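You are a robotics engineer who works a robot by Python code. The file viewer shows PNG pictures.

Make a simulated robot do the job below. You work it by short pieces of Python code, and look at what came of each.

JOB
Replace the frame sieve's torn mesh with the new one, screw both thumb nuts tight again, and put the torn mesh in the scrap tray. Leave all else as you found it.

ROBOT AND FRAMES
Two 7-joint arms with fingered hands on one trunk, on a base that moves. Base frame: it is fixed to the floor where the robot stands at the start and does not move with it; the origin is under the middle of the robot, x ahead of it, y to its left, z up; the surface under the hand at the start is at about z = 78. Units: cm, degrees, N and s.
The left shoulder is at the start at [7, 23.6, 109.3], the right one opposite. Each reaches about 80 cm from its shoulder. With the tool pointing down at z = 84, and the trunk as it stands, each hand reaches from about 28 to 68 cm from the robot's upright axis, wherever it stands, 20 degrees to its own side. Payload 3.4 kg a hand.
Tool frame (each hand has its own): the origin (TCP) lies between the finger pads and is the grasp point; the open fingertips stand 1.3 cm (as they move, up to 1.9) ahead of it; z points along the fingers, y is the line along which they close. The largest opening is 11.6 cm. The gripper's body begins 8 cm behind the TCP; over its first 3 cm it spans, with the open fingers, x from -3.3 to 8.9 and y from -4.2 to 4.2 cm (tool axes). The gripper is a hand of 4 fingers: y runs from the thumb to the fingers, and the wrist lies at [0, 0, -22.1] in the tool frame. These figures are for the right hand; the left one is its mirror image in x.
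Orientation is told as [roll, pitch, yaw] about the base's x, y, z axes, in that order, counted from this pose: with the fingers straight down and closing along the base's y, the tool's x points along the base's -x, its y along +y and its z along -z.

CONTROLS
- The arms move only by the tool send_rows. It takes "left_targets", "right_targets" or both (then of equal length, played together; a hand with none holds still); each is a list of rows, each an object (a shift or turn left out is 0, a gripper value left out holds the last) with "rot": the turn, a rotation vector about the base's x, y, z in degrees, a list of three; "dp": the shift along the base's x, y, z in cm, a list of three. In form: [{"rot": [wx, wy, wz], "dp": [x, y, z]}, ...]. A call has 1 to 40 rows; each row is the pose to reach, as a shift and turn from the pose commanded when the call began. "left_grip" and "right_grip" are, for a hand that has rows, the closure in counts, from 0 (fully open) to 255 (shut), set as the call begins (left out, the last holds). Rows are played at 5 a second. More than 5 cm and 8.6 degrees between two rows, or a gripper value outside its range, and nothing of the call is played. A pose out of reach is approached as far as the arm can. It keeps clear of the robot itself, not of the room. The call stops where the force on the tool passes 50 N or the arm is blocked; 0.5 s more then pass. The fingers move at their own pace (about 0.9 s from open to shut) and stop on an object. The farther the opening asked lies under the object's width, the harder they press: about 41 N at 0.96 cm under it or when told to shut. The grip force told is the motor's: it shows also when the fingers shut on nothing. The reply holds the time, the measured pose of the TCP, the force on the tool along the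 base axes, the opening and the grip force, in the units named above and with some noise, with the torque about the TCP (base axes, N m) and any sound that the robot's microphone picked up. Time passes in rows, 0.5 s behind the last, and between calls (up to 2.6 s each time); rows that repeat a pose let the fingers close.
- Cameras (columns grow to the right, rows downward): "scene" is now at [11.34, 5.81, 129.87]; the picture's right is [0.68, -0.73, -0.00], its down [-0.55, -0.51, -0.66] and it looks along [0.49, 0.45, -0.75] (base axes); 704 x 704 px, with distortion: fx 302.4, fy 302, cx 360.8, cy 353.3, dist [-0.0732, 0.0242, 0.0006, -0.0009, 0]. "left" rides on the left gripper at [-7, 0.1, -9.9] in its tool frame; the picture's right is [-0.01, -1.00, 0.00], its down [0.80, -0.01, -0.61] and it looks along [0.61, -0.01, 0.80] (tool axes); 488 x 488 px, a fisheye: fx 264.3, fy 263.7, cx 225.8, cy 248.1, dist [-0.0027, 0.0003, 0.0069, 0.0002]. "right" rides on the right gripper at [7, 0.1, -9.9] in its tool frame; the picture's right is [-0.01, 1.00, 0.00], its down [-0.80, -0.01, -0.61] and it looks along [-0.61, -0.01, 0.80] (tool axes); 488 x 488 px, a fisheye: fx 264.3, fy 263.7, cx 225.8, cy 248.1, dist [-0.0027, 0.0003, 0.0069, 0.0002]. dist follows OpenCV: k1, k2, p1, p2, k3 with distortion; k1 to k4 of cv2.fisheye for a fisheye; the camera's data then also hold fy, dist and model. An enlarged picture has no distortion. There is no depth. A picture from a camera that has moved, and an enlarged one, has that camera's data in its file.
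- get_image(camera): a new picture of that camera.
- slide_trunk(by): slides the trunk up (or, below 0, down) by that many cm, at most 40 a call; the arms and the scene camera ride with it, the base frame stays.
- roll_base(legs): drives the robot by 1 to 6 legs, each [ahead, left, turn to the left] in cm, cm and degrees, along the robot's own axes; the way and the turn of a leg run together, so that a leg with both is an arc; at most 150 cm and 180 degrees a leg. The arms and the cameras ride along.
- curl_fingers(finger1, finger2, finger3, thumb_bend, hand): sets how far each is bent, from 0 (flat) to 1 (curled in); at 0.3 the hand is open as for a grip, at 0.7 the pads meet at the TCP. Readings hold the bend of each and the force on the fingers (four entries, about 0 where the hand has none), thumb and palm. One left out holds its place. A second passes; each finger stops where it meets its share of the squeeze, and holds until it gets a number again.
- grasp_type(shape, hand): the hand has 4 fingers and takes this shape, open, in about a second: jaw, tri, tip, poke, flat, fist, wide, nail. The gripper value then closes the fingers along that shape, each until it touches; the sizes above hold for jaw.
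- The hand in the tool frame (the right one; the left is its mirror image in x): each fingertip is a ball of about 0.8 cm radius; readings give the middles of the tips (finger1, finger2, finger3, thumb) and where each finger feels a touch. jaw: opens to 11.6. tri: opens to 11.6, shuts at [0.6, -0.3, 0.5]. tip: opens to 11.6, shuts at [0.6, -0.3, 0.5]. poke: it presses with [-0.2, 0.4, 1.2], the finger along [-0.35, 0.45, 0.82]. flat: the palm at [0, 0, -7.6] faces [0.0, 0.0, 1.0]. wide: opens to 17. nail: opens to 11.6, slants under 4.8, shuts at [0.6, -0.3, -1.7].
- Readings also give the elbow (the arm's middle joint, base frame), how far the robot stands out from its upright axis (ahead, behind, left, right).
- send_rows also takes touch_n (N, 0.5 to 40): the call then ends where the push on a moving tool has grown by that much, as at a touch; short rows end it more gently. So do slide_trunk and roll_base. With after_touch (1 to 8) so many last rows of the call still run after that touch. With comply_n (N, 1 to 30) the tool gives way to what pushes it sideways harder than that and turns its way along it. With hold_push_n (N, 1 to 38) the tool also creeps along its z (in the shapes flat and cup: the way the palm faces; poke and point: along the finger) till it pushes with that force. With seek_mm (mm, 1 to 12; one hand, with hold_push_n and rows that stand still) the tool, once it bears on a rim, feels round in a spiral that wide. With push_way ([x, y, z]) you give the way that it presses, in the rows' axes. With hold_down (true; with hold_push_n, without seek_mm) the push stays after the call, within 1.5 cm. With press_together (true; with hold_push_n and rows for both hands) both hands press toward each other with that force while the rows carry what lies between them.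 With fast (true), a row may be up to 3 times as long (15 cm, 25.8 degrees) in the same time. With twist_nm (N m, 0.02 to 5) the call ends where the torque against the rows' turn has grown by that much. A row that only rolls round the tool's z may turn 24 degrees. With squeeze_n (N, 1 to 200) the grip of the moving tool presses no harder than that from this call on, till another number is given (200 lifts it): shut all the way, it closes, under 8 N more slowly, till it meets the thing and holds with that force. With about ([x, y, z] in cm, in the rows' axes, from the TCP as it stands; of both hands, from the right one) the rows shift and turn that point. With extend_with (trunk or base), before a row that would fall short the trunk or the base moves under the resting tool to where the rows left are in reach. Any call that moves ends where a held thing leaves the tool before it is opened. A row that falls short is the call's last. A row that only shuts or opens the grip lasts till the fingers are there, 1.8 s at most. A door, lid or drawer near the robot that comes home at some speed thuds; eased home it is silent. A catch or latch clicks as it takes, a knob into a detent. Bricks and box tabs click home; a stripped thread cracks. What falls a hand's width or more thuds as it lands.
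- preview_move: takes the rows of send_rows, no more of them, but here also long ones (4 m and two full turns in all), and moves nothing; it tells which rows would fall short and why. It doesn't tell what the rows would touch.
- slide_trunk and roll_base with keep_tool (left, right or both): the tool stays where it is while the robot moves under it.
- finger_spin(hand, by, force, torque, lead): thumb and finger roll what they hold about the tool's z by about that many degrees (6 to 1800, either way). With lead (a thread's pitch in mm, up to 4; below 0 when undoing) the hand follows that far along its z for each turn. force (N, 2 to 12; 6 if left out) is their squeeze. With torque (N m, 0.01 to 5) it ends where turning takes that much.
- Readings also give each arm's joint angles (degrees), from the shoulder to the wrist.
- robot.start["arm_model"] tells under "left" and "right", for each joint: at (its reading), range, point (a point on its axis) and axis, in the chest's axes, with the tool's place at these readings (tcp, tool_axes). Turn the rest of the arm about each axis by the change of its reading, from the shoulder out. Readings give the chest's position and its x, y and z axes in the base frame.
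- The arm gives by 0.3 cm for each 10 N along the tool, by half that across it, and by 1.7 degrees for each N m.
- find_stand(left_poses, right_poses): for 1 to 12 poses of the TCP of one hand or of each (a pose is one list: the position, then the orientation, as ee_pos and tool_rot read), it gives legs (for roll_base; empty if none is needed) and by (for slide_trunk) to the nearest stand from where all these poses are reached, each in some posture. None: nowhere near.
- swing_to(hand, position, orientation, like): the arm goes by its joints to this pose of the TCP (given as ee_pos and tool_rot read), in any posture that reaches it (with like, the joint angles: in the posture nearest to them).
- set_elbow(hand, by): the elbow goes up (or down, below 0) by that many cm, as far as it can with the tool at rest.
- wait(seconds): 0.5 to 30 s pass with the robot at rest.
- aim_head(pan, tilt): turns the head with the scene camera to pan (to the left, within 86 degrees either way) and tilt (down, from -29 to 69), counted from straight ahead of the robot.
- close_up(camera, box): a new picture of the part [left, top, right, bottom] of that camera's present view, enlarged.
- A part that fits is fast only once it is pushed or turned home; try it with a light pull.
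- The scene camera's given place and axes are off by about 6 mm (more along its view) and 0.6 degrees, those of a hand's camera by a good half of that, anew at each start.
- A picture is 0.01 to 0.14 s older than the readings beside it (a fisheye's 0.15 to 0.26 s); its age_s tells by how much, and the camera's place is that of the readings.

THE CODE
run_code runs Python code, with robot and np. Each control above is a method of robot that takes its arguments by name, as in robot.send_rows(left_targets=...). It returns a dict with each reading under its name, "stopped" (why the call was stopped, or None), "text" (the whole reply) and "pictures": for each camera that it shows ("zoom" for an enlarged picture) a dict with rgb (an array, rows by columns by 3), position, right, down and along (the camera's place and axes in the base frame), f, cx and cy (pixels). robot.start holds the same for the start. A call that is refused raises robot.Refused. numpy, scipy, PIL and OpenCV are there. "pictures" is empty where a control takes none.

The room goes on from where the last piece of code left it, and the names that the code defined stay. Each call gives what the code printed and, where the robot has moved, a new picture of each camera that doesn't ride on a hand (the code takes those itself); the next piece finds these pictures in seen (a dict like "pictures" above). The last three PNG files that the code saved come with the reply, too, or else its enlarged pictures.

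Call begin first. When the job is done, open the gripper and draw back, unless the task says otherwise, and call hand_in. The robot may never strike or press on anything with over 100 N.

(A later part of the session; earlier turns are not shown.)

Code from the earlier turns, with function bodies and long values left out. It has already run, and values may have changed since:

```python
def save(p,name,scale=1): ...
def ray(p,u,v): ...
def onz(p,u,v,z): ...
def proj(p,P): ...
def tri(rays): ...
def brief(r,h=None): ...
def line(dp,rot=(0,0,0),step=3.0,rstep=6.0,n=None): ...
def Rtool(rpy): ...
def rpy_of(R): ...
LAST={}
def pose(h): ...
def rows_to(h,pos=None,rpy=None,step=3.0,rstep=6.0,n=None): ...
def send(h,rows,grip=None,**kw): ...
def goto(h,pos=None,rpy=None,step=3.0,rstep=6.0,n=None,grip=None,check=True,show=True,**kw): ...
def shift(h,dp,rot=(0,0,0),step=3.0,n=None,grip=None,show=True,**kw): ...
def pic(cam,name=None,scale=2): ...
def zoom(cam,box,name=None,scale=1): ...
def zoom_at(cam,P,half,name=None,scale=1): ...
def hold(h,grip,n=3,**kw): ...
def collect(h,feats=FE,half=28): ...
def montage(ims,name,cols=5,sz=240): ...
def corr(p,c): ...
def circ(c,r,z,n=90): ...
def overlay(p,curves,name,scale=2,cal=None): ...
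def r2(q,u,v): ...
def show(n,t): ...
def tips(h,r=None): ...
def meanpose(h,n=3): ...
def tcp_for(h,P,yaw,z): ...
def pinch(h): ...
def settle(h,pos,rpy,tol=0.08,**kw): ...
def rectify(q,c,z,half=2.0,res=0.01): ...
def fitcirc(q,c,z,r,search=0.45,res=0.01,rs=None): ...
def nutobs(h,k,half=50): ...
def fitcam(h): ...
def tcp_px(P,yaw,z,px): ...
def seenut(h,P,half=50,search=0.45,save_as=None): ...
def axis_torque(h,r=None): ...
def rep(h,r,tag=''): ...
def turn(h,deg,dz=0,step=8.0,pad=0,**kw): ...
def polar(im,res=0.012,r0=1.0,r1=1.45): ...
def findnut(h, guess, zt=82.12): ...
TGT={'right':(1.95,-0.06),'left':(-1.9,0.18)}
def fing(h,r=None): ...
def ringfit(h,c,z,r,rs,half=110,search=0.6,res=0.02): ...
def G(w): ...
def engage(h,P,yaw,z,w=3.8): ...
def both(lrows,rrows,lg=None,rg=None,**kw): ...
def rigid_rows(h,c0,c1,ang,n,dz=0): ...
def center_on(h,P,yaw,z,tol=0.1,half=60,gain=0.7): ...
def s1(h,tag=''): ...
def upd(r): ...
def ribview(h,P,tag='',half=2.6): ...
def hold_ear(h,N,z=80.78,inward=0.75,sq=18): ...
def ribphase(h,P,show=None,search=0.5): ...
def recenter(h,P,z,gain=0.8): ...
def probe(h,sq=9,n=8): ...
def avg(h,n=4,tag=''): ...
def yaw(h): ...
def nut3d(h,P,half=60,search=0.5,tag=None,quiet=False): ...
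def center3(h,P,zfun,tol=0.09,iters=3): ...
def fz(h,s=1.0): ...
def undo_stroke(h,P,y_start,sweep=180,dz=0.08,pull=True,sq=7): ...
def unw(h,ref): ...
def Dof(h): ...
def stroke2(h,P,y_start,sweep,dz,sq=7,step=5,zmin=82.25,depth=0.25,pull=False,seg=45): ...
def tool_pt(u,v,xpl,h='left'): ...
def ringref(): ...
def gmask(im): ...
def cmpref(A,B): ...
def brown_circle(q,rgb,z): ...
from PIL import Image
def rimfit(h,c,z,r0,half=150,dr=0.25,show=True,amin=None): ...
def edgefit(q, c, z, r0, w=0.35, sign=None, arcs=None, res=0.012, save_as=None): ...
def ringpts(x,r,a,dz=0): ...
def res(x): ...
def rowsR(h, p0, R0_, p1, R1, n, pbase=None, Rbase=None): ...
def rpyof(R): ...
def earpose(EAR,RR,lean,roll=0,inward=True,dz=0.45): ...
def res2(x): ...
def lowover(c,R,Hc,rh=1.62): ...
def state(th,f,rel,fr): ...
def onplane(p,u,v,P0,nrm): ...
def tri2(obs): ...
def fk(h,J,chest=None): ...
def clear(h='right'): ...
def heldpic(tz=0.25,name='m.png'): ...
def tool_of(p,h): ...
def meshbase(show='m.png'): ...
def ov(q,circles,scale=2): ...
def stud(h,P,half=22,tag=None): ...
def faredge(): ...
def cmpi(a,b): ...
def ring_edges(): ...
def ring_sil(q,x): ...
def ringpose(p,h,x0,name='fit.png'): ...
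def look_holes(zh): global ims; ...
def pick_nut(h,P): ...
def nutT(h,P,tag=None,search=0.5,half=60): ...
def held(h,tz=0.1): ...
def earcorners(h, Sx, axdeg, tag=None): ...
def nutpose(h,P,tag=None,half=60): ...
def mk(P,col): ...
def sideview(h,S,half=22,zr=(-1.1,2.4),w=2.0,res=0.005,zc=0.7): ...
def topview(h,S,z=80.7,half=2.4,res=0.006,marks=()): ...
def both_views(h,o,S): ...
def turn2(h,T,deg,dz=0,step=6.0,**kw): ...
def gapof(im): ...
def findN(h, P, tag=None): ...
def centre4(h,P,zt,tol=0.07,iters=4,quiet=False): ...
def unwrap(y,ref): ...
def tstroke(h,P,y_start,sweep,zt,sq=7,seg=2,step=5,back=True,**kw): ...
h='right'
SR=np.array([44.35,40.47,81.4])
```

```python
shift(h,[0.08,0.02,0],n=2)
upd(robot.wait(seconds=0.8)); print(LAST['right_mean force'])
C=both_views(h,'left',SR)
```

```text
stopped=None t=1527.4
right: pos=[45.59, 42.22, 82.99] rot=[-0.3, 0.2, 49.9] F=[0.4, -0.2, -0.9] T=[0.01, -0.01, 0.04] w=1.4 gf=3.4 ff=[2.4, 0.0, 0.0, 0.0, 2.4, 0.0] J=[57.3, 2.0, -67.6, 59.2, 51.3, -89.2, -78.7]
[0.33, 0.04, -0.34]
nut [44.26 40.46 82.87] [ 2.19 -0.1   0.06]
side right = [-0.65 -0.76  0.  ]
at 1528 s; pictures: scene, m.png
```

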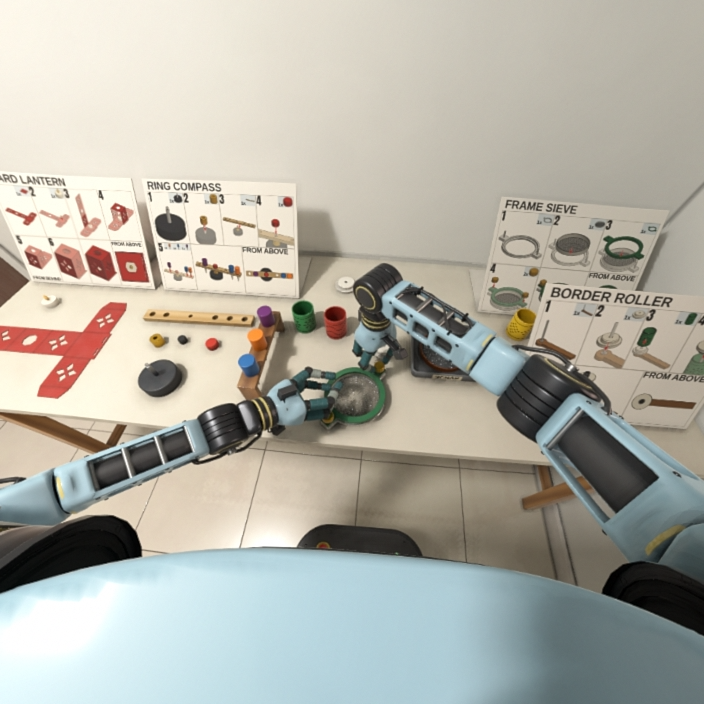

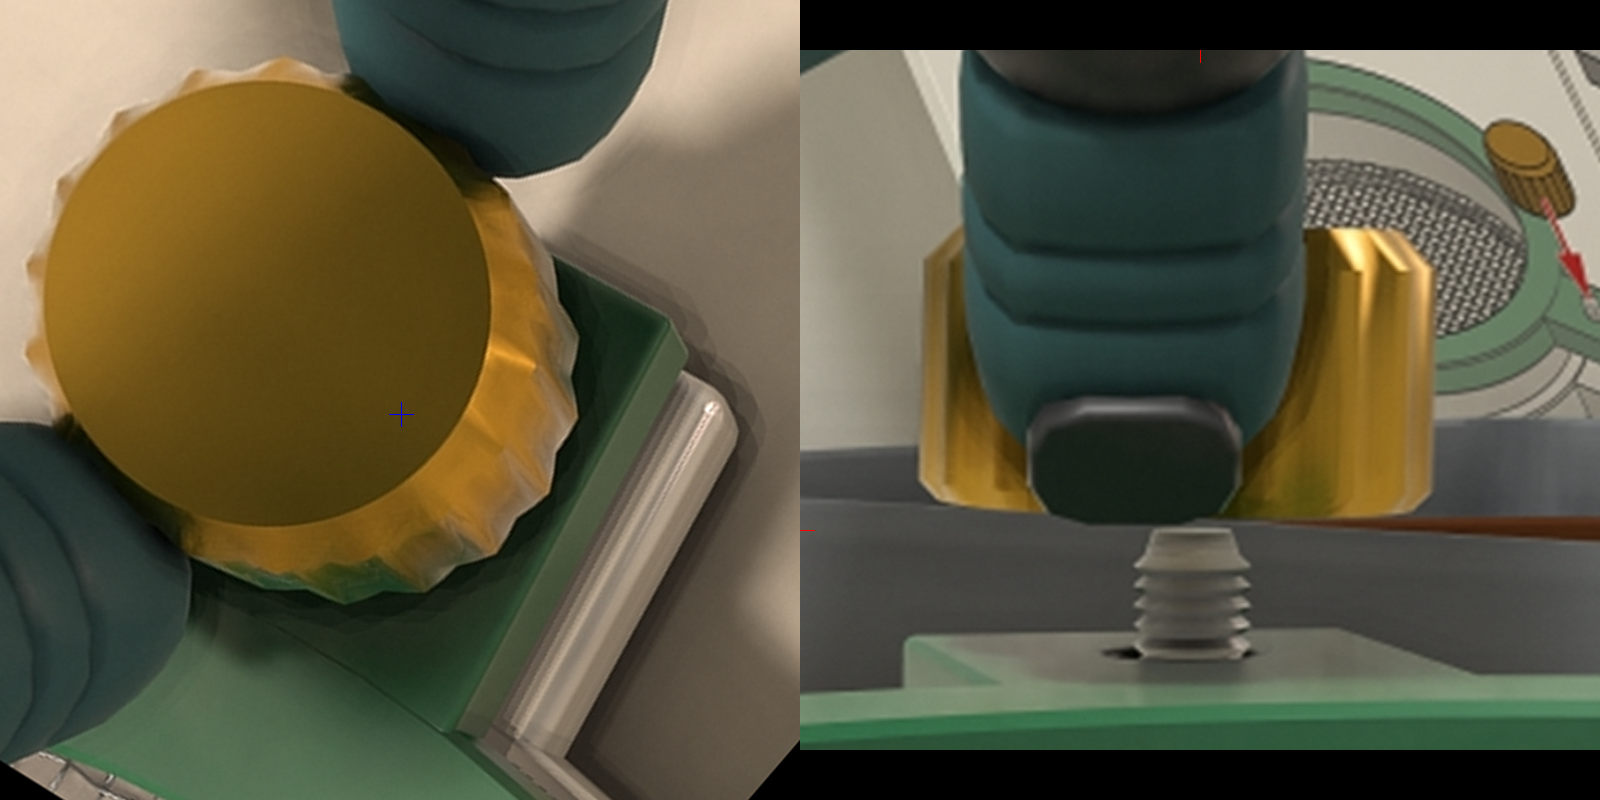

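```python
shift(h,[0.005,-0.045,0],n=2)
upd(robot.wait(seconds=0.8)); print(LAST['right_mean force'])
C=both_views(h,'left',SR)
```

```text
stopped=None t=1528.7
right: pos=[45.73, 42.11, 83.1] rot=[-0.3, 0.2, 49.9] F=[-0.2, -0.2, -1.4] T=[0.01, 0.01, -0.03] w=1.4 gf=3.0 ff=[2.4, 0.0, 0.0, 0.1, 2.4, 0.0] J=[57.3, 2.2, -67.6, 59.4, 51.3, -89.2, -78.7]
[-0.12, 0.19, -0.67]
nut [44.35 40.45 82.87] [ 2.19 -0.1   0.06]
side right = [-0.65 -0.76  0.  ]
at 1529 s; pictures: scene, m.png
```

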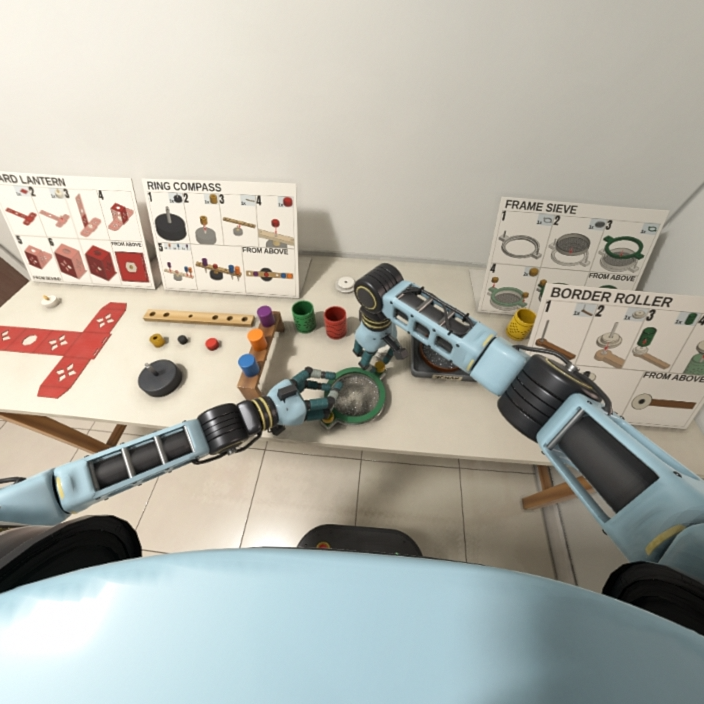

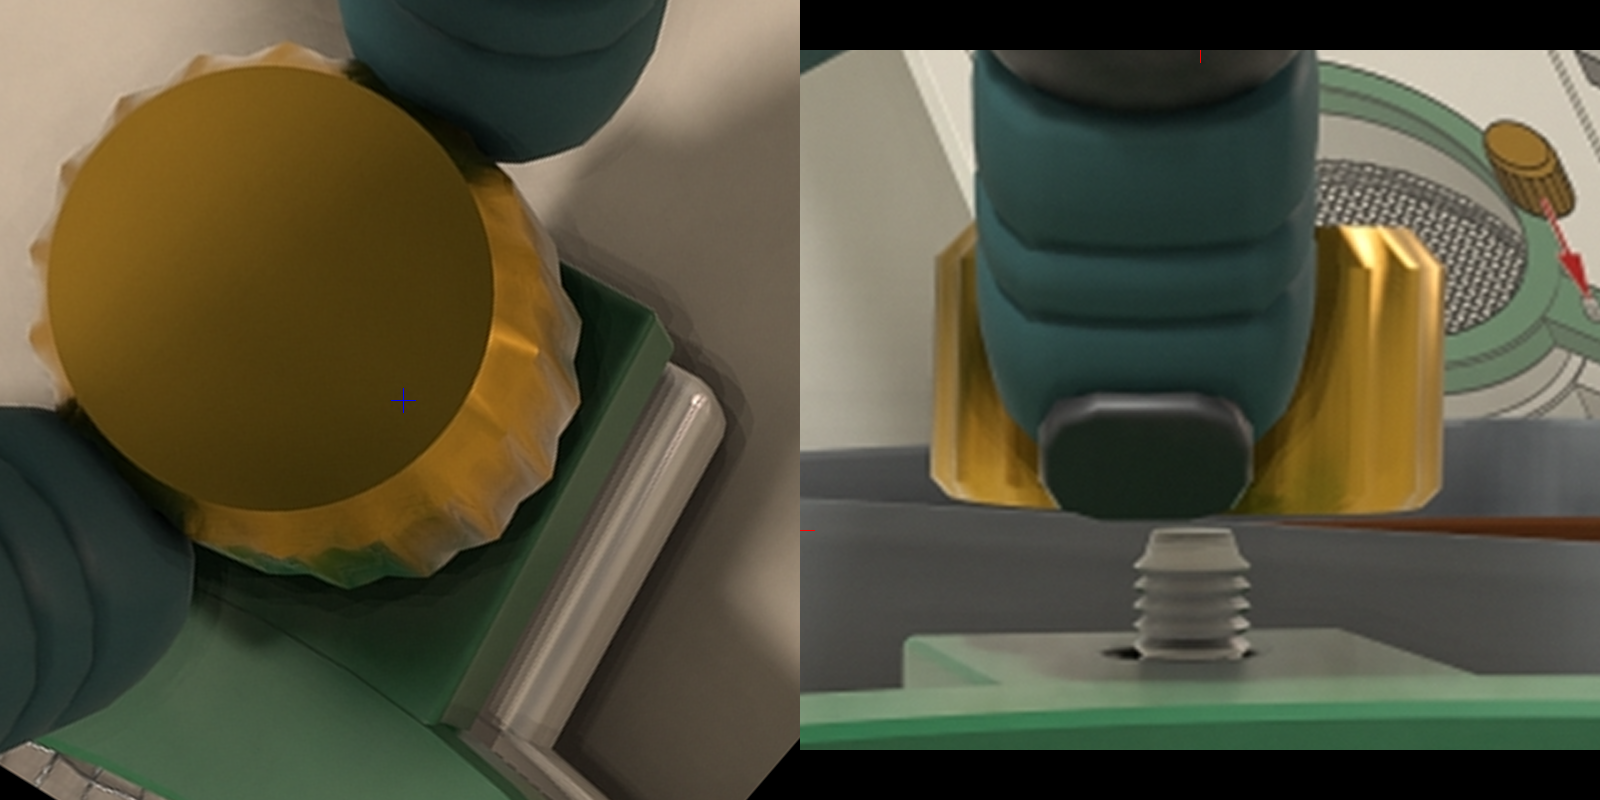

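```python
ims=[]
for i in range(3):
    shift(h,[0,0,-0.08],n=1,show=False)
    upd(robot.wait(seconds=0.8)); F=LAST['right_mean force']
    C,TN=nutT(h,held(h)); print(i,pose(h)[0],F,C.round(2),TN.round(2),LAST['right_finger forces'])
    b,rt=sideview('left',SR); ims.append(b)
    if F[2]>0.8 or np.hypot(F[0],F[1])>1.5: break
C=both_views(h,'left',SR)
```

```text
0 [45.78 42.19 82.99] [-0.05, -0.08, -0.5] [44.38 40.45 82.86] [ 2.19 -0.1   0.05] [2.5, 0.0, 0.1, 0.1, 2.4, 0.0]
1 [45.77 42.06 82.74] [0.07, -0.17, -0.46] [44.41 40.39 82.82] [ 2.2  -0.1   0.04] [2.4, 0.0, 0.1, 0.0, 2.4, 0.1]
2 [45.77 42.06 82.74] [0.07, 0.12, -0.59] [44.41 40.39 82.82] [ 2.2  -0.1   0.04] [2.4, 0.1, 0.0, 0.0, 2.5, 0.0]
nut [44.41 40.39 82.82] [ 2.2  -0.1   0.04]
side right = [-0.65 -0.76  0.  ]
at 1533 s; pictures: scene, m.png
```

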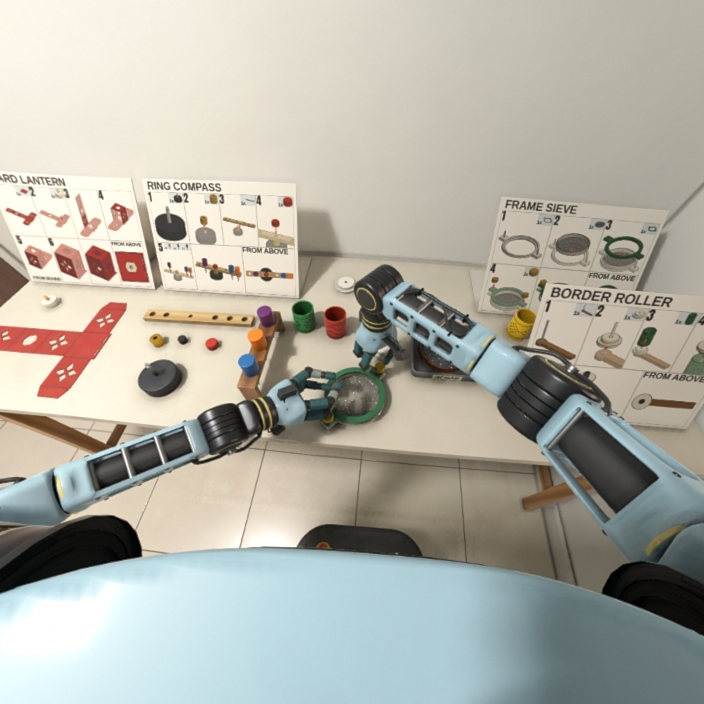

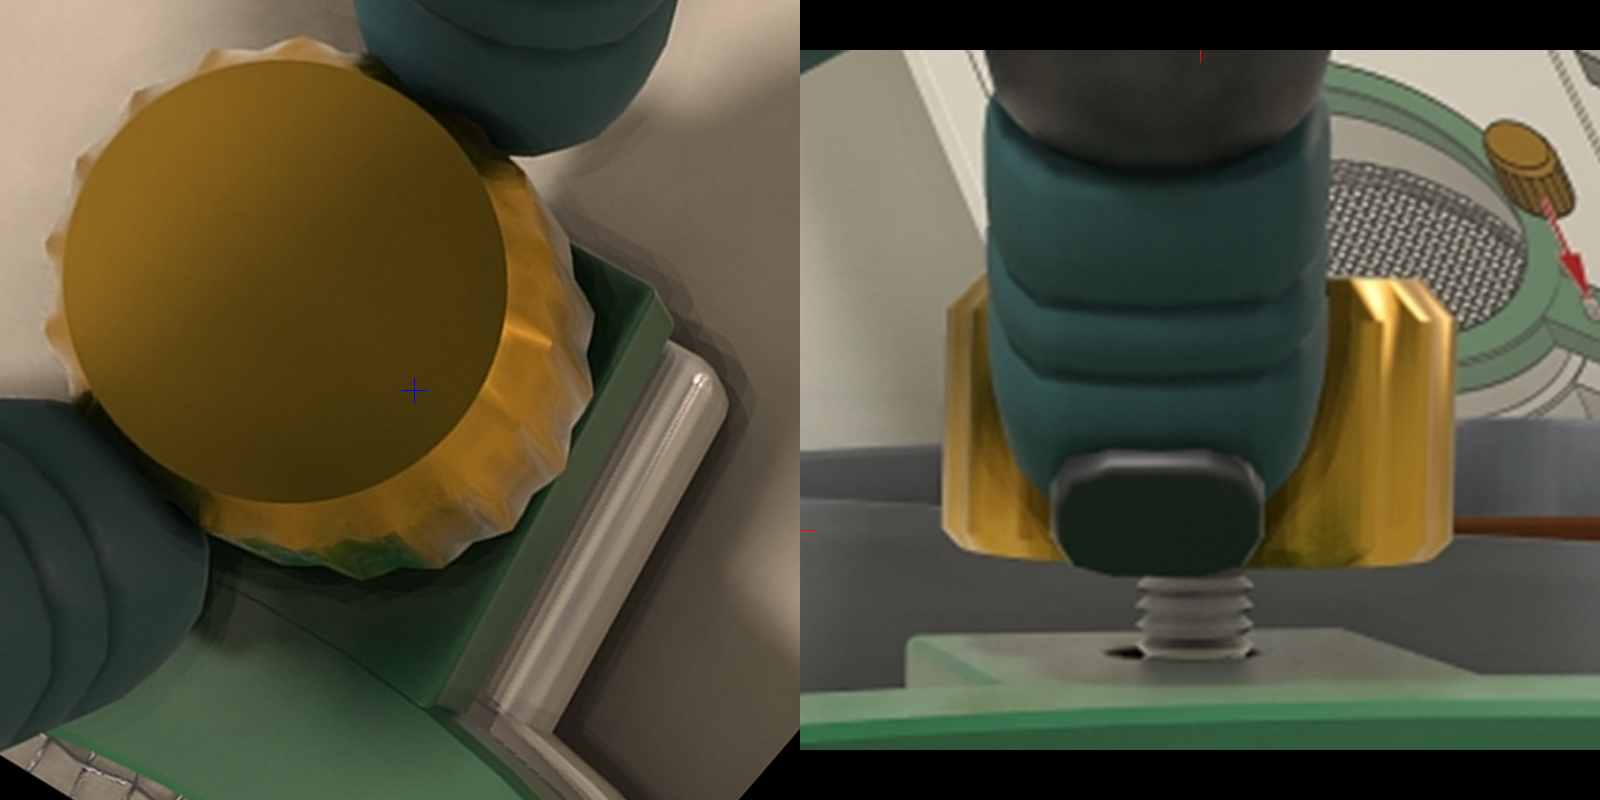

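```python
for i in range(4):
    shift(h,[0,0,-0.07],n=1,show=False)
    upd(robot.wait(seconds=0.8)); F=LAST['right_mean force']
    C,TN=nutT(h,held(h)); b,rt=sideview('left',SR); print(i,pose(h)[0],F,C.round(2),TN.round(2),LAST['right_finger forces'],gapof(b))
    if F[2]>0.8 or np.hypot(F[0],F[1])>1.5: break
C=both_views(h,'left',SR)
```

```text
0 [45.75 42.08 82.69] [-0.37, -0.03, -0.85] [44.39 40.33 82.58] [ 2.17 -0.09  0.13] [2.5, 0.1, 0.0, 0.0, 2.3, 0.0] (np.int64(74), np.int64(536))
1 [45.72 42.15 82.55] [0.4, -0.83, 0.5] [44.4  40.44 82.6 ] [ 2.21 -0.12  0.06] [2.1, 0.1, 0.1, 0.0, 2.8, 0.0] (np.int64(73), np.int64(535))
2 [45.72 42.14 82.52] [-0.14, -0.69, 0.86] [44.4  40.44 82.6 ] [ 2.2  -0.1   0.03] [2.5, 0.0, 0.0, 0.0, 2.7, 0.0] (np.int64(73), np.int64(535))
nut [44.4  40.44 82.6 ] [ 2.2  -0.1   0.02]
side right = [-0.65 -0.76  0.  ]
at 1537 s; pictures: scene, m.png
```

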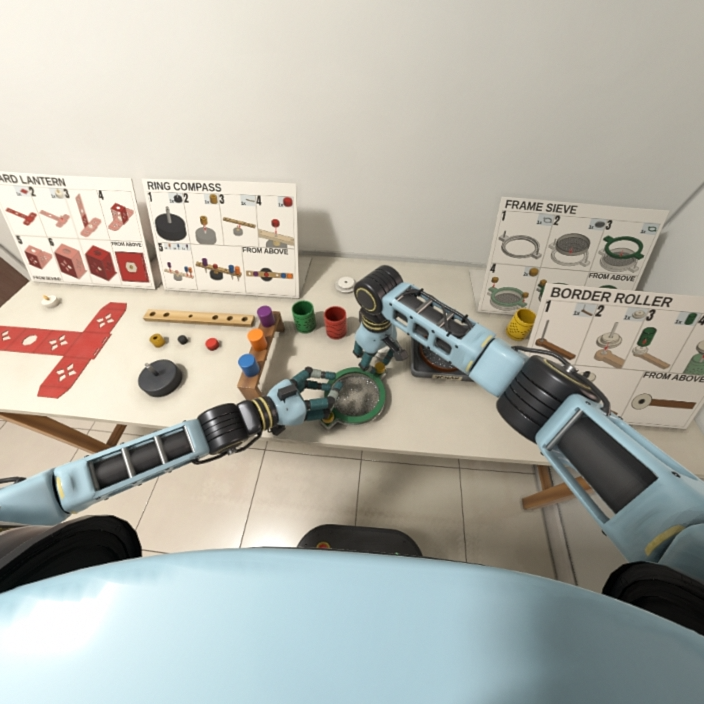

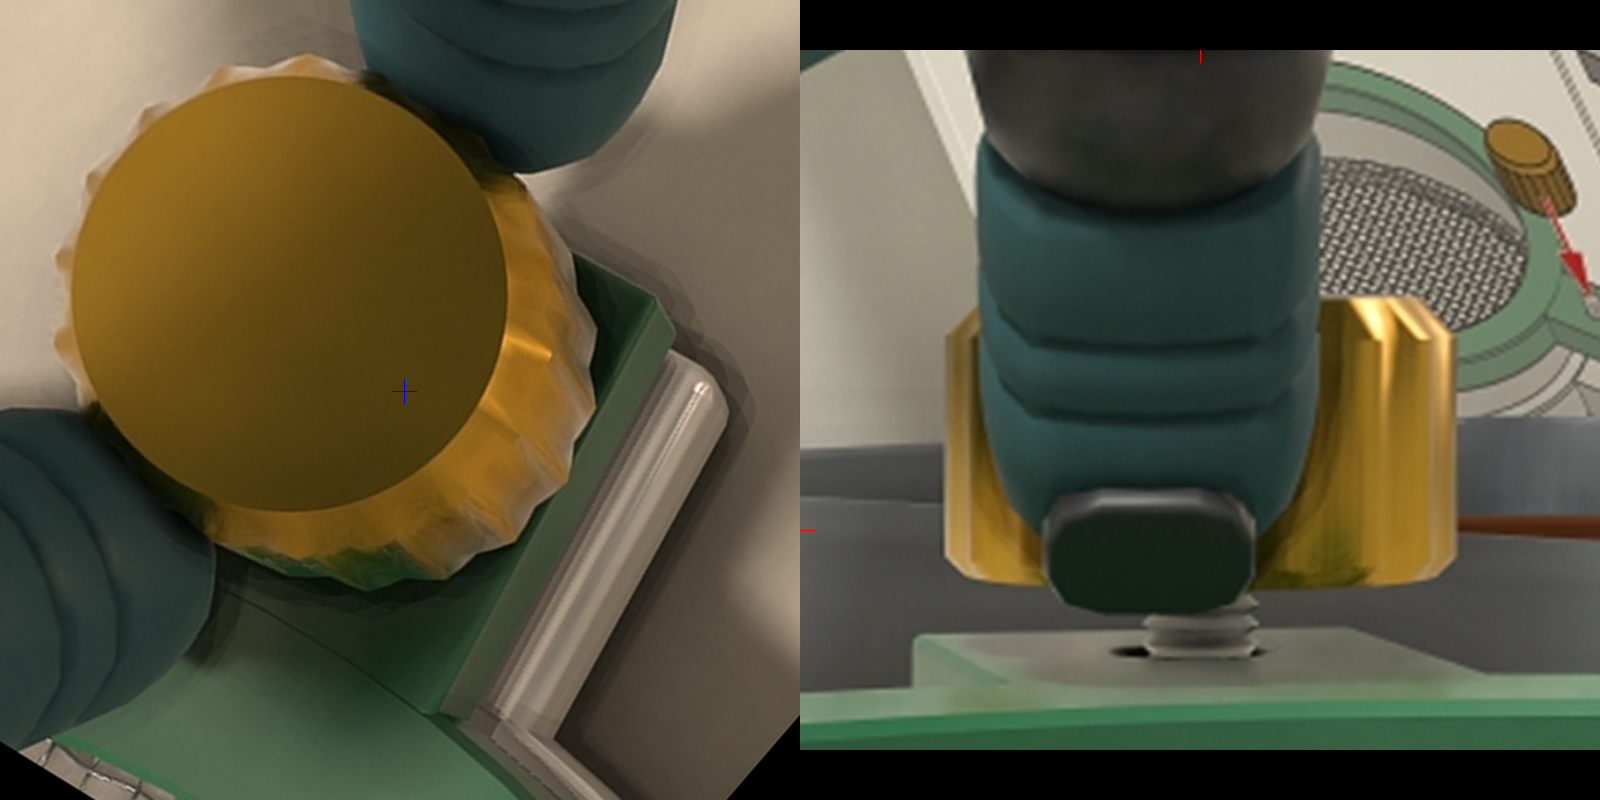

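```python
PR=np.array([C[0],C[1],82.5]); T=TN.copy(); ims=[]
for i in range(4):
    r=turn2(h,T,-25,dz=-0.007,step=4.2,touch_n=6)
    upd(robot.wait(seconds=0.5))
    C,T=findN(h,PR); R=pose(h)[1]; PR=np.array([C[0],C[1],82.5])
    b,rt=sideview('left',SR); ims.append(b)
    print(f"yaw {yaw(h)} D {Dof(h):.2f} gf {LAST[h+'_finger forces']} Ftool {(R.T@LAST[h+'_mean force']).round(1)} Tz {axis_torque(h):.2f} nut {C.round(2)} tool {T.round(2)} {gapof(b)}",r['stopped'],[l for l in r['text'].split('\n') if 'sound' in l])
    if r['stopped'] or T[0]>2.36: break
Image.fromarray(np.vstack([np.hstack((ims+[ims[-1]*0]*4)[:2]),np.hstack((ims+[ims[-1]*0]*4)[2:4])])).save('m.png')
```

```text
yaw 25.1 D 1.86 gf [2.5, 0.0, 0.1, 0.0, 3.1, 0.1] Ftool [-0.6 -0.6 -0.9] Tz 0.04 nut [44.32 40.26 82.39] tool [ 2.3  -0.1  -0.01] (np.int64(72), np.int64(536)) None []
yaw 0.0 D 1.86 gf [2.5, 0.0, 0.0, 0.0, 2.6, 0.0] Ftool [-0.1  0.1  0.5] Tz 0.03 nut [44.26 40.4  82.52] tool [ 2.34 -0.1   0.03] (np.int64(248), np.int64(539)) None []
yaw -25.0 D 1.86 gf [2.5, 0.1, 0.1, 0.1, 3.1, 0.0] Ftool [-0.4  0.3 -1.1] Tz 0.02 nut [44.17 40.4  82.41] tool [ 2.4  -0.11 -0.04] (np.int64(79), np.int64(540)) None []
at 1543 s; pictures: scene, m.png
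```

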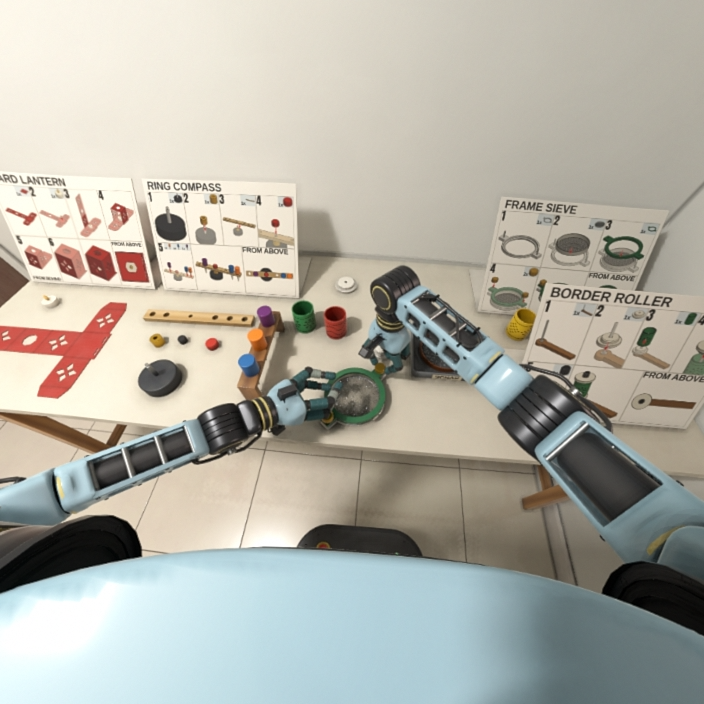

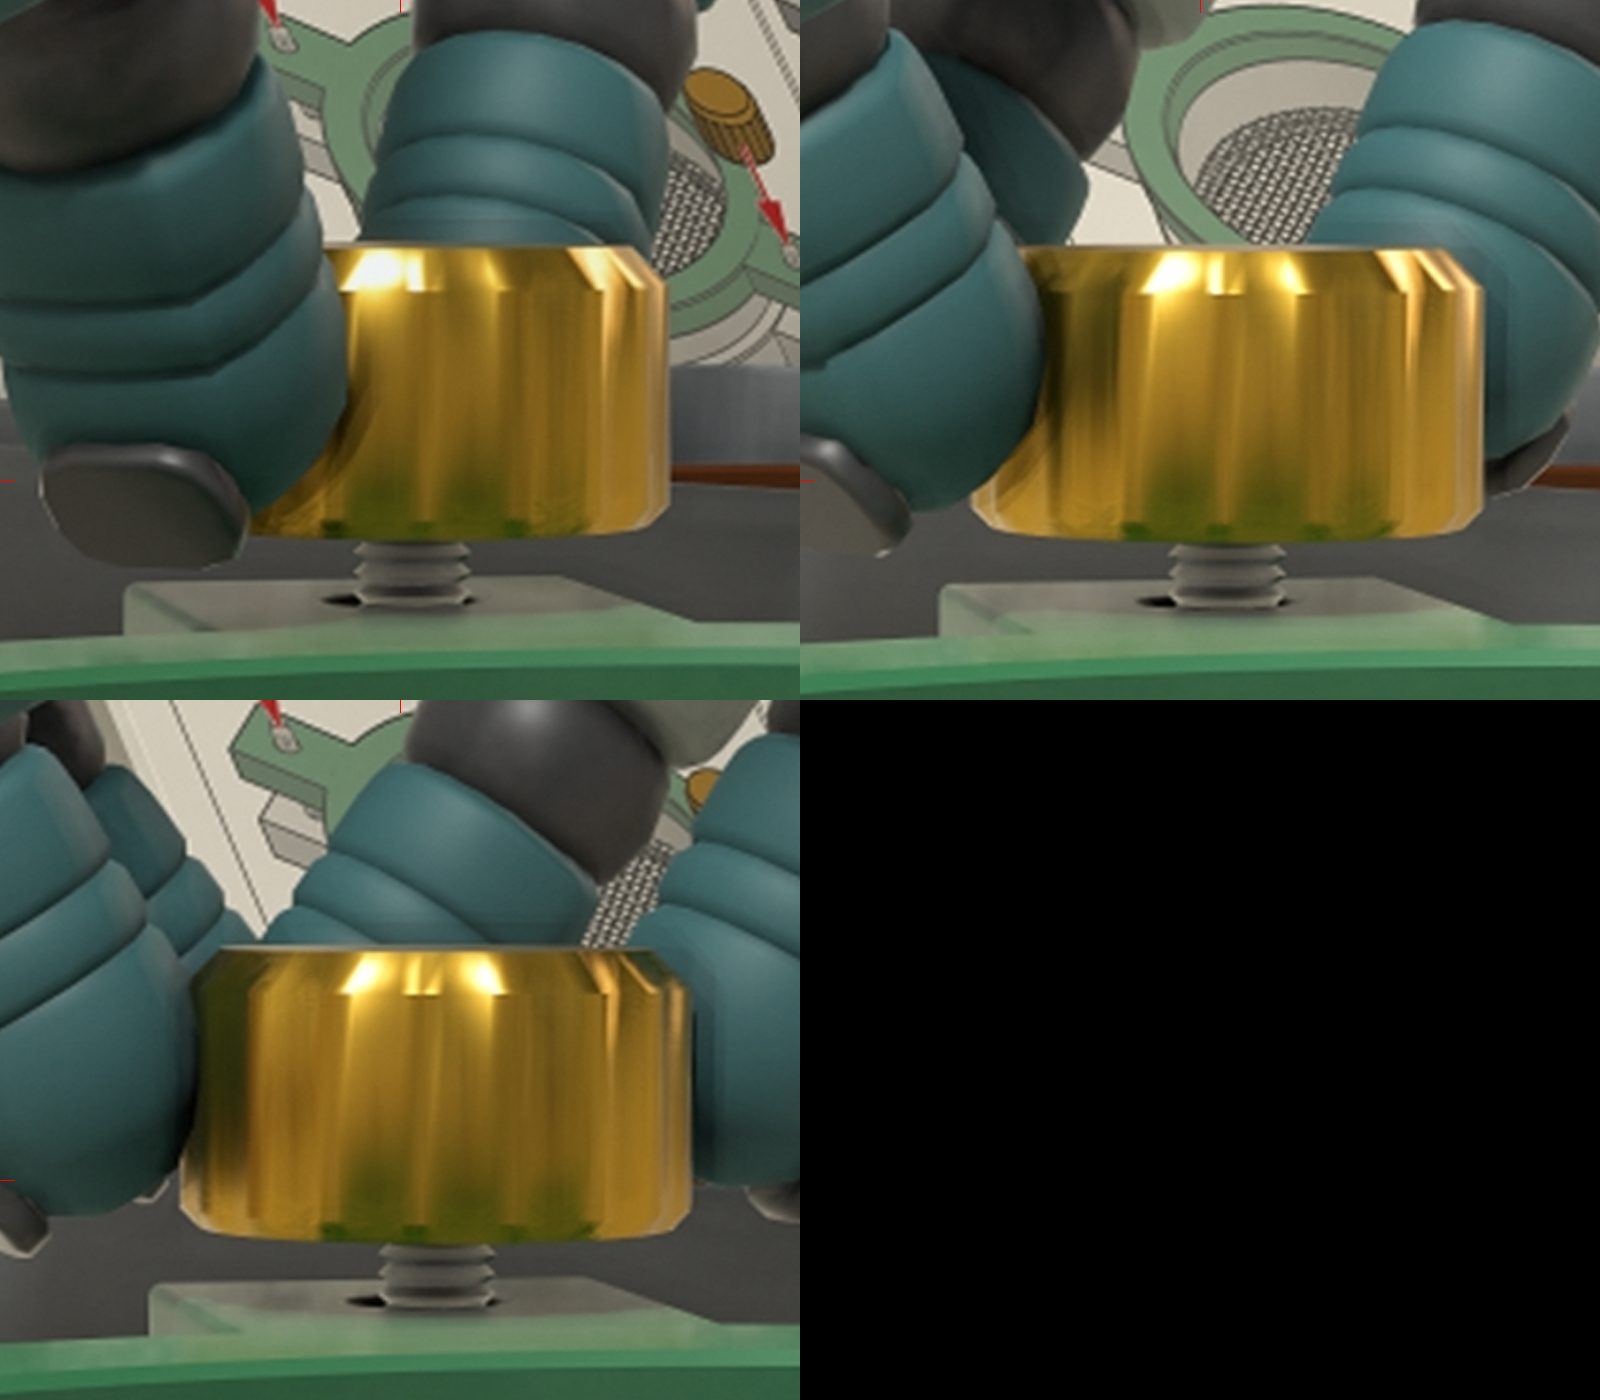

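```python
hold(h,G(3.6),3); upd(robot.wait(seconds=0.5))
b,rt=sideview('left',SR); ims=[b]; print('free',gapof(b))
PR,state=tstroke(h,PR,90,135,82.5,seg=3); print(state)
upd(robot.wait(seconds=0.5)); b,rt=sideview('left',SR); ims.append(b); print(gapof(b))
Image.fromarray(np.hstack(ims)).save('m.png'); clear()
```

```text
free (np.int64(251), np.int64(540))
   centred [44.29 40.22 82.52] tool [ 2.04 -0.01 -0.01] z 82.52 iters 2
     yaw 45.0 D 1.92 gf 7.3 Ftool [ 0.8  0.8 -0.7] Tz 0.02 nut [44.17 40.26 82.55] tool [ 2.04  0.04 -0.05] 
     yaw 0.1 D 1.92 gf 6.8 Ftool [0.1 0.7 0.4] Tz 0.05 nut [44.22 40.22 82.44] tool [ 2.04  0.03 -0.03] 
     yaw -44.9 D 1.92 gf 7.0 Ftool [-0.7 -1.9 -1.1] Tz 0.06 nut [44.2  40.35 82.47] tool [ 2.04  0.02 -0.08] 
ok
(np.int64(73), np.int64(545))
elbow [ 26.8  14.8 104.2] axis-to-board-top: upper 29.3 fore 24.3
at 1563 s; pictures: scene, m.png
```

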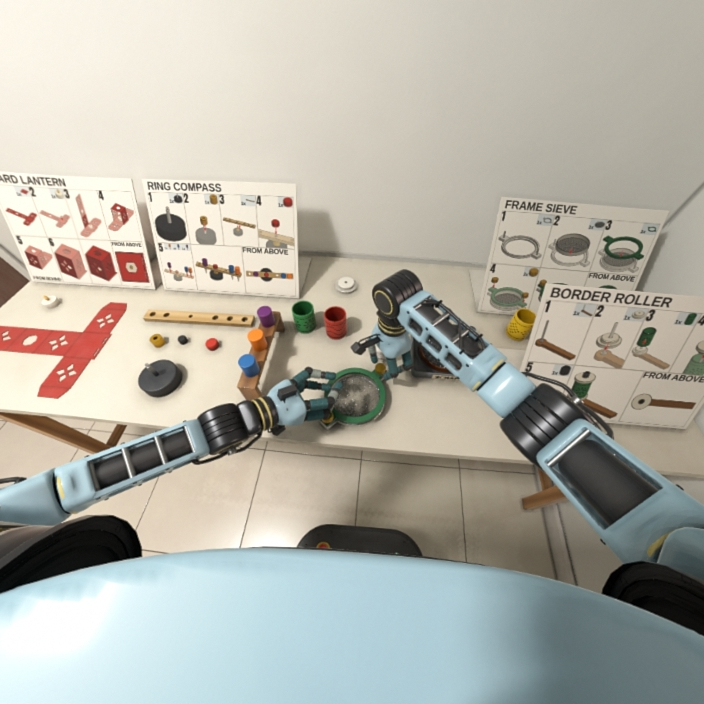

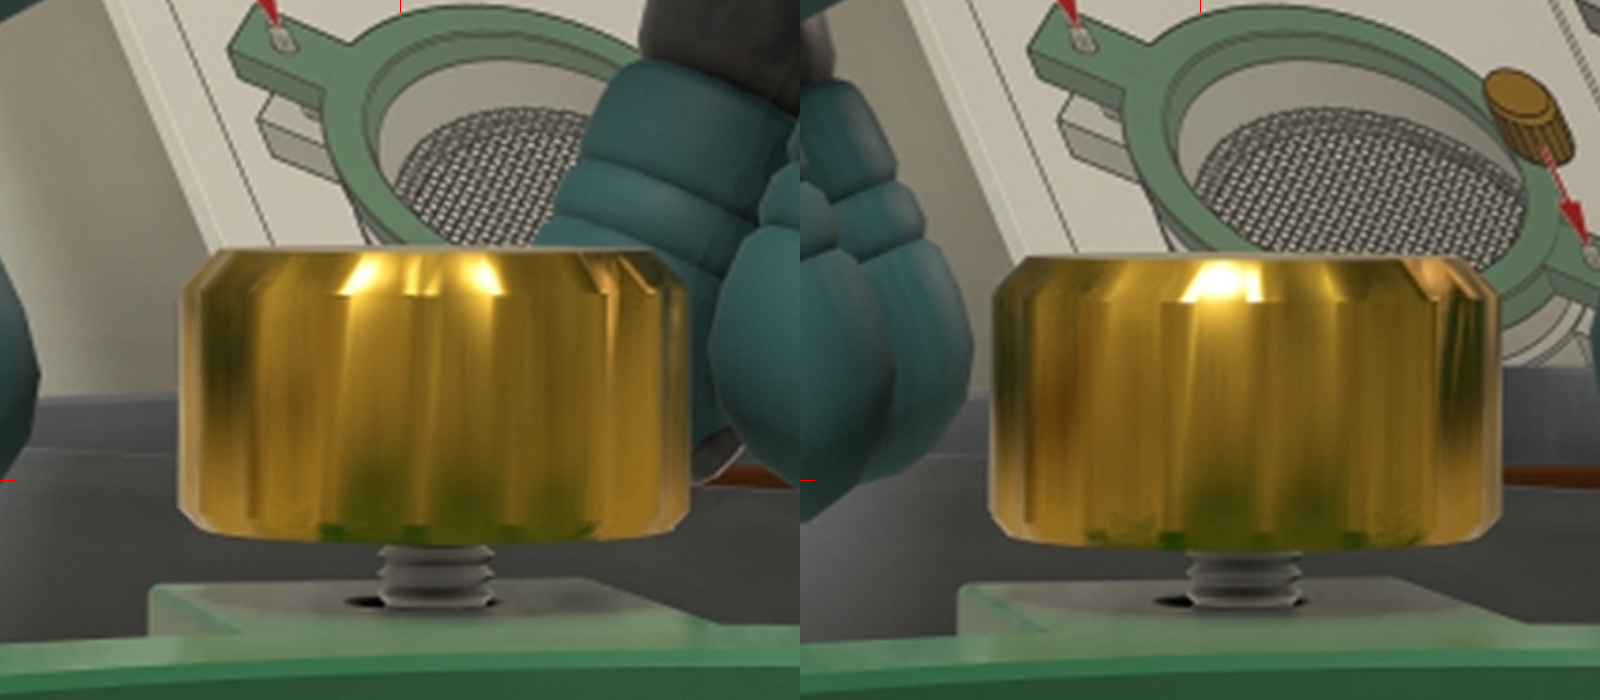

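```python
ims=[]
for k in range(5):
    PR[2]-=0.035
    PR,state=tstroke(h,PR,90,135,max(82.3,82.47-0.035*k),seg=3)
    upd(robot.wait(seconds=0.5)); b,rt=sideview('left',SR); ims.append(b); print(k,state,gapof(b))
    if state!='ok': break
Image.fromarray(np.hstack([ims[0],ims[-1]])).save('m.png')
```

```text
centred [44.21 40.16 82.48] tool [ 2.04 -0.11 -0.09] z 82.36 iters 1
     yaw 44.9 D 1.85 gf 3.2 Ftool [ 0.9  1.8 -1.9] Tz 0.01 nut [44.41 40.09 82.4 ] tool [ 2.08 -0.15 -0.13] 
     yaw -0.3 D 1.89 gf 2.9 Ftool [ 1.   0.1 -1.3] Tz -0.01 nut [44.44 40.2  82.38] tool [ 2.07 -0.17 -0.17] 
     yaw -45.2 D 1.90 gf 3.7 Ftool [-1.2  0.1  0.4] Tz 0.01 nut [44.25 40.14 82.42] tool [ 2.04 -0.19 -0.1 ] 
0 ok (np.int64(73), np.int64(546))
   centred [44.53 39.9  82.49] tool [ 1.98 -0.04 -0.07] z 82.38 iters 2
     yaw 44.9 D 1.83 gf 7.4 Ftool [ 0.4 -0.4  0.8] Tz -0.01 nut [44.62 40.05 82.5 ] tool [ 1.97 -0.07 -0.04] 
     yaw 0.1 D 1.83 gf 7.1 Ftool [-0.5 -0.1  0.7] Tz 0.05 nut [44.51 40.05 82.4 ] tool [ 1.99 -0.08 -0.04] 
     yaw -45.0 D 1.83 gf 7.3 Ftool [-0.3  0.3  0.9] Tz 0.01 nut [44.44 39.74 82.5 ] tool [ 1.97 -0.08 -0.1 ] 
1 ok (np.int64(73), np.int64(550))
   centred [44.49 39.72 82.37] tool [ 1.99 -0.08 -0.09] z 82.32 iters 3
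     yaw 44.8 D 1.96 gf 2.6 Ftool [ 0.8 -0.   0. ] Tz 0.05 nut [44.54 39.68 82.35] tool [ 2.07 -0.18 -0.12] 
     yaw -0.1 D 1.83 gf 3.8 Ftool [ 0.2 -2.  -1.4] Tz 0.04 nut [44.43 39.54 82.33] tool [ 2.35 -0.18 -0.08] 
     yaw -45.0 D 1.89 gf 3.1 Ftool [-0.4 -0.3  0.3] Tz -0.03 nut [44.12 39.91 82.35] tool [ 2.56 -0.17 -0.07] 
2 drift (np.int64(73), np.int64(559))
at 1616 s; pictures: scene, m.png
```

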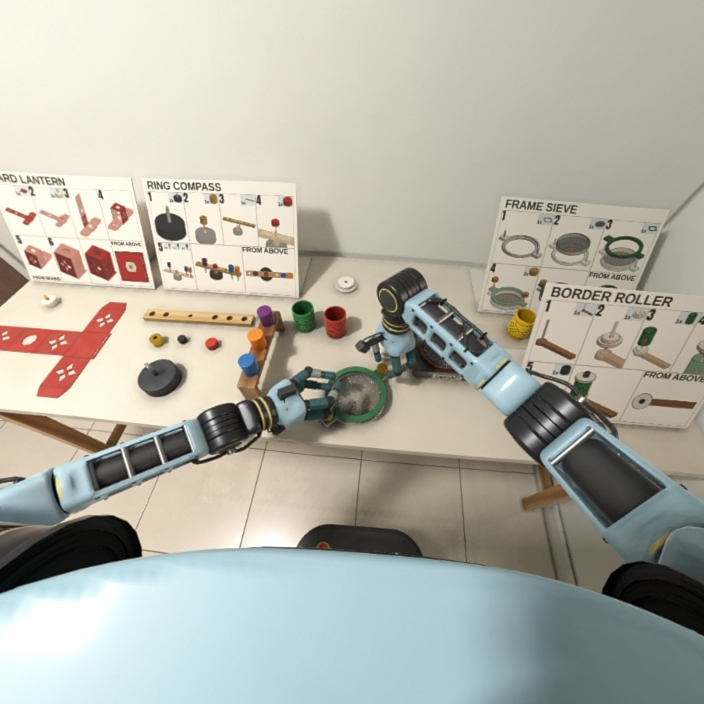

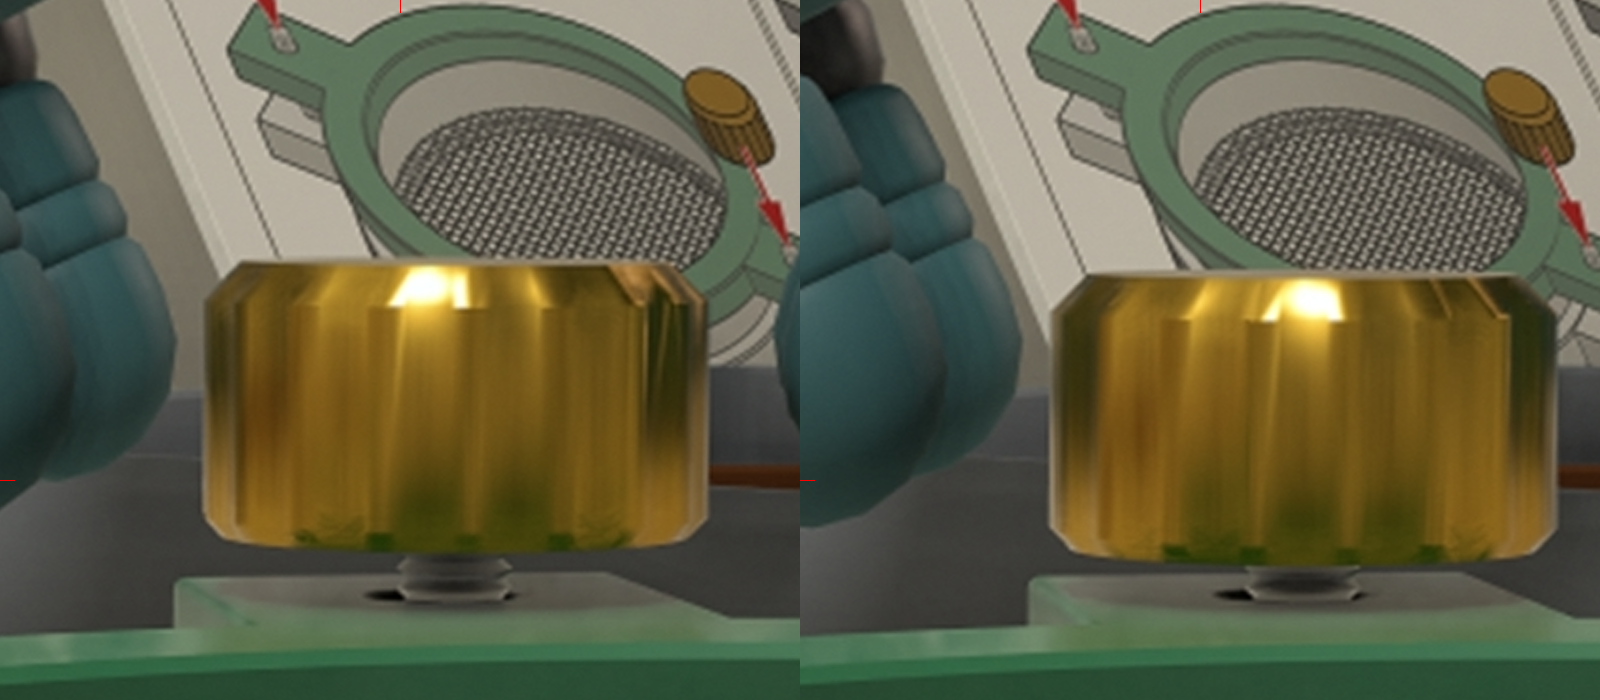

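```python
def tstroke(h,P,y_start,sweep,zt,sq=7,seg=2,step=5,back=True,**kw):
    y=unwrap(yaw(h),y_start-sweep/2)
    if abs(y_start-y)>3:
        C,T=findN(h,P); turn2(h,T,y_start-y,step=8.5,touch_n=8)
    P,T=centre4(h,P,zt)
    hold(h,255,7,squeeze_n=sq)
    C,T=nutT(h,P,search=0.6); state='ok'; s=sq
    for i in range(seg):
        ff=LAST[h+'_finger forces']
        if min(ff[0],ff[4])<0.6*sq and abs(T[0]-TGT[h][0])<0.12:
            s+=0.5; hold(h,255,4,squeeze_n=s); print('     resqueeze',ff[0],ff[4],'->',LAST[h+'_finger forces'][0],LAST[h+'_finger forces'][4]); C,T=nutT(h,P,search=0.6)
        r=turn2(h,T,-sweep/seg,dz=-0.1*sweep/seg/360,step=step,touch_n=7,**kw)
        C,T=findN(h,P); R=pose(h)[1]; P=np.array([C[0],C[1],P[2]])
        print(f"     yaw {yaw(h)} D {Dof(h):.2f} gf {LAST[h+'_finger_force']} Ftool {(R.T@LAST[h+'_ft_force']).round(1)} Tz {axis_torque(h):.2f} nut {C.round(2)} tool {T.round(2)}",[l for l in r['text'].split('\n') if 'sound' in l] or '')
        if r['stopped']: print('STOP',r['stopped']); state='stop'; break
        if abs(T[0]-TGT[h][0])>0.33: state='drift'; break
    hold(h,G(3.6),3)
    return P,state
ims=[]; PR[2]=82.32
for k in range(3):
    PR[2]-=0.03
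    PR,state=tstroke(h,PR,90,135,82.3,seg=3)
    SRn=np.array([PR[0],PR[1],81.4])
    upd(robot.wait(seconds=0.5)); b,rt=sideview('left',SRn); ims.append(b); print(k,state,gapof(b))
    if state=='stop': break
Image.fromarray(np.hstack([ims[0],ims[-1]])).save('m.png')
```

```text
centred [44.28 39.68 82.4 ] tool [ 2.1  -0.05 -0.09] z 82.26 iters 2
     yaw 44.8 D 1.77 gf 6.7 Ftool [-0.7 -0.6 -1.2] Tz -0.00 nut [44.32 39.73 82.33] tool [ 2.1  -0.02 -0.1 ] 
     yaw -0.3 D 1.83 gf 7.0 Ftool [ 1.7 -0.2 -1.1] Tz 0.06 nut [44.43 39.75 82.27] tool [ 2.11 -0.06 -0.14] 
     yaw -45.2 D 1.86 gf 7.4 Ftool [ 0.7 -0.4 -0.4] Tz 0.06 nut [44.13 39.7  82.42] tool [ 2.08 -0.08 -0.13] 
0 ok (np.int64(72), np.int64(569))
   centred [44.3  39.5  82.41] tool [ 2.01 -0.06 -0.2 ] z 82.26 iters 2
     yaw 45.3 D 1.81 gf 6.6 Ftool [ 0.3 -0.3 -0.7] Tz 0.04 nut [44.35 39.54 82.27] tool [ 2.12 -0.03 -0.2 ] 
     yaw 0.0 D 1.83 gf 5.0 Ftool [ 0.6 -1.  -0.7] Tz 0.02 nut [44.21 39.33 82.29] tool [ 2.19 -0.07 -0.15] 
     yaw -45.1 D 1.79 gf 6.7 Ftool [-1.4  0.4 -0.9] Tz 0.03 nut [44.21 39.51 82.32] tool [ 2.29 -0.03 -0.18] 
1 ok (np.int64(70), np.int64(584))
   centred [44.44 39.05 82.33] tool [ 2.08  0.   -0.05] z 82.22 iters 2
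     yaw 45.1 D 1.82 gf 6.8 Ftool [-0.3  1.  -0.3] Tz 0.03 nut [44.34 38.93 82.3 ] tool [ 2.07  0.03 -0.05] 
     yaw 0.0 D 1.82 gf 7.3 Ftool [-0.7  0.2  0.1] Tz 0.06 nut [44.46 39.08 82.31] tool [ 2.06  0.03 -0.06] 
     yaw -44.9 D 1.82 gf 6.7 Ftool [-0.4  0.5 -0.1] Tz 0.03 nut [44.35 38.87 82.2 ] tool [ 2.08  0.03 -0.04] 
2 ok (np.int64(69), np.int64(593))
at 1671 s; pictures: scene, m.png
```

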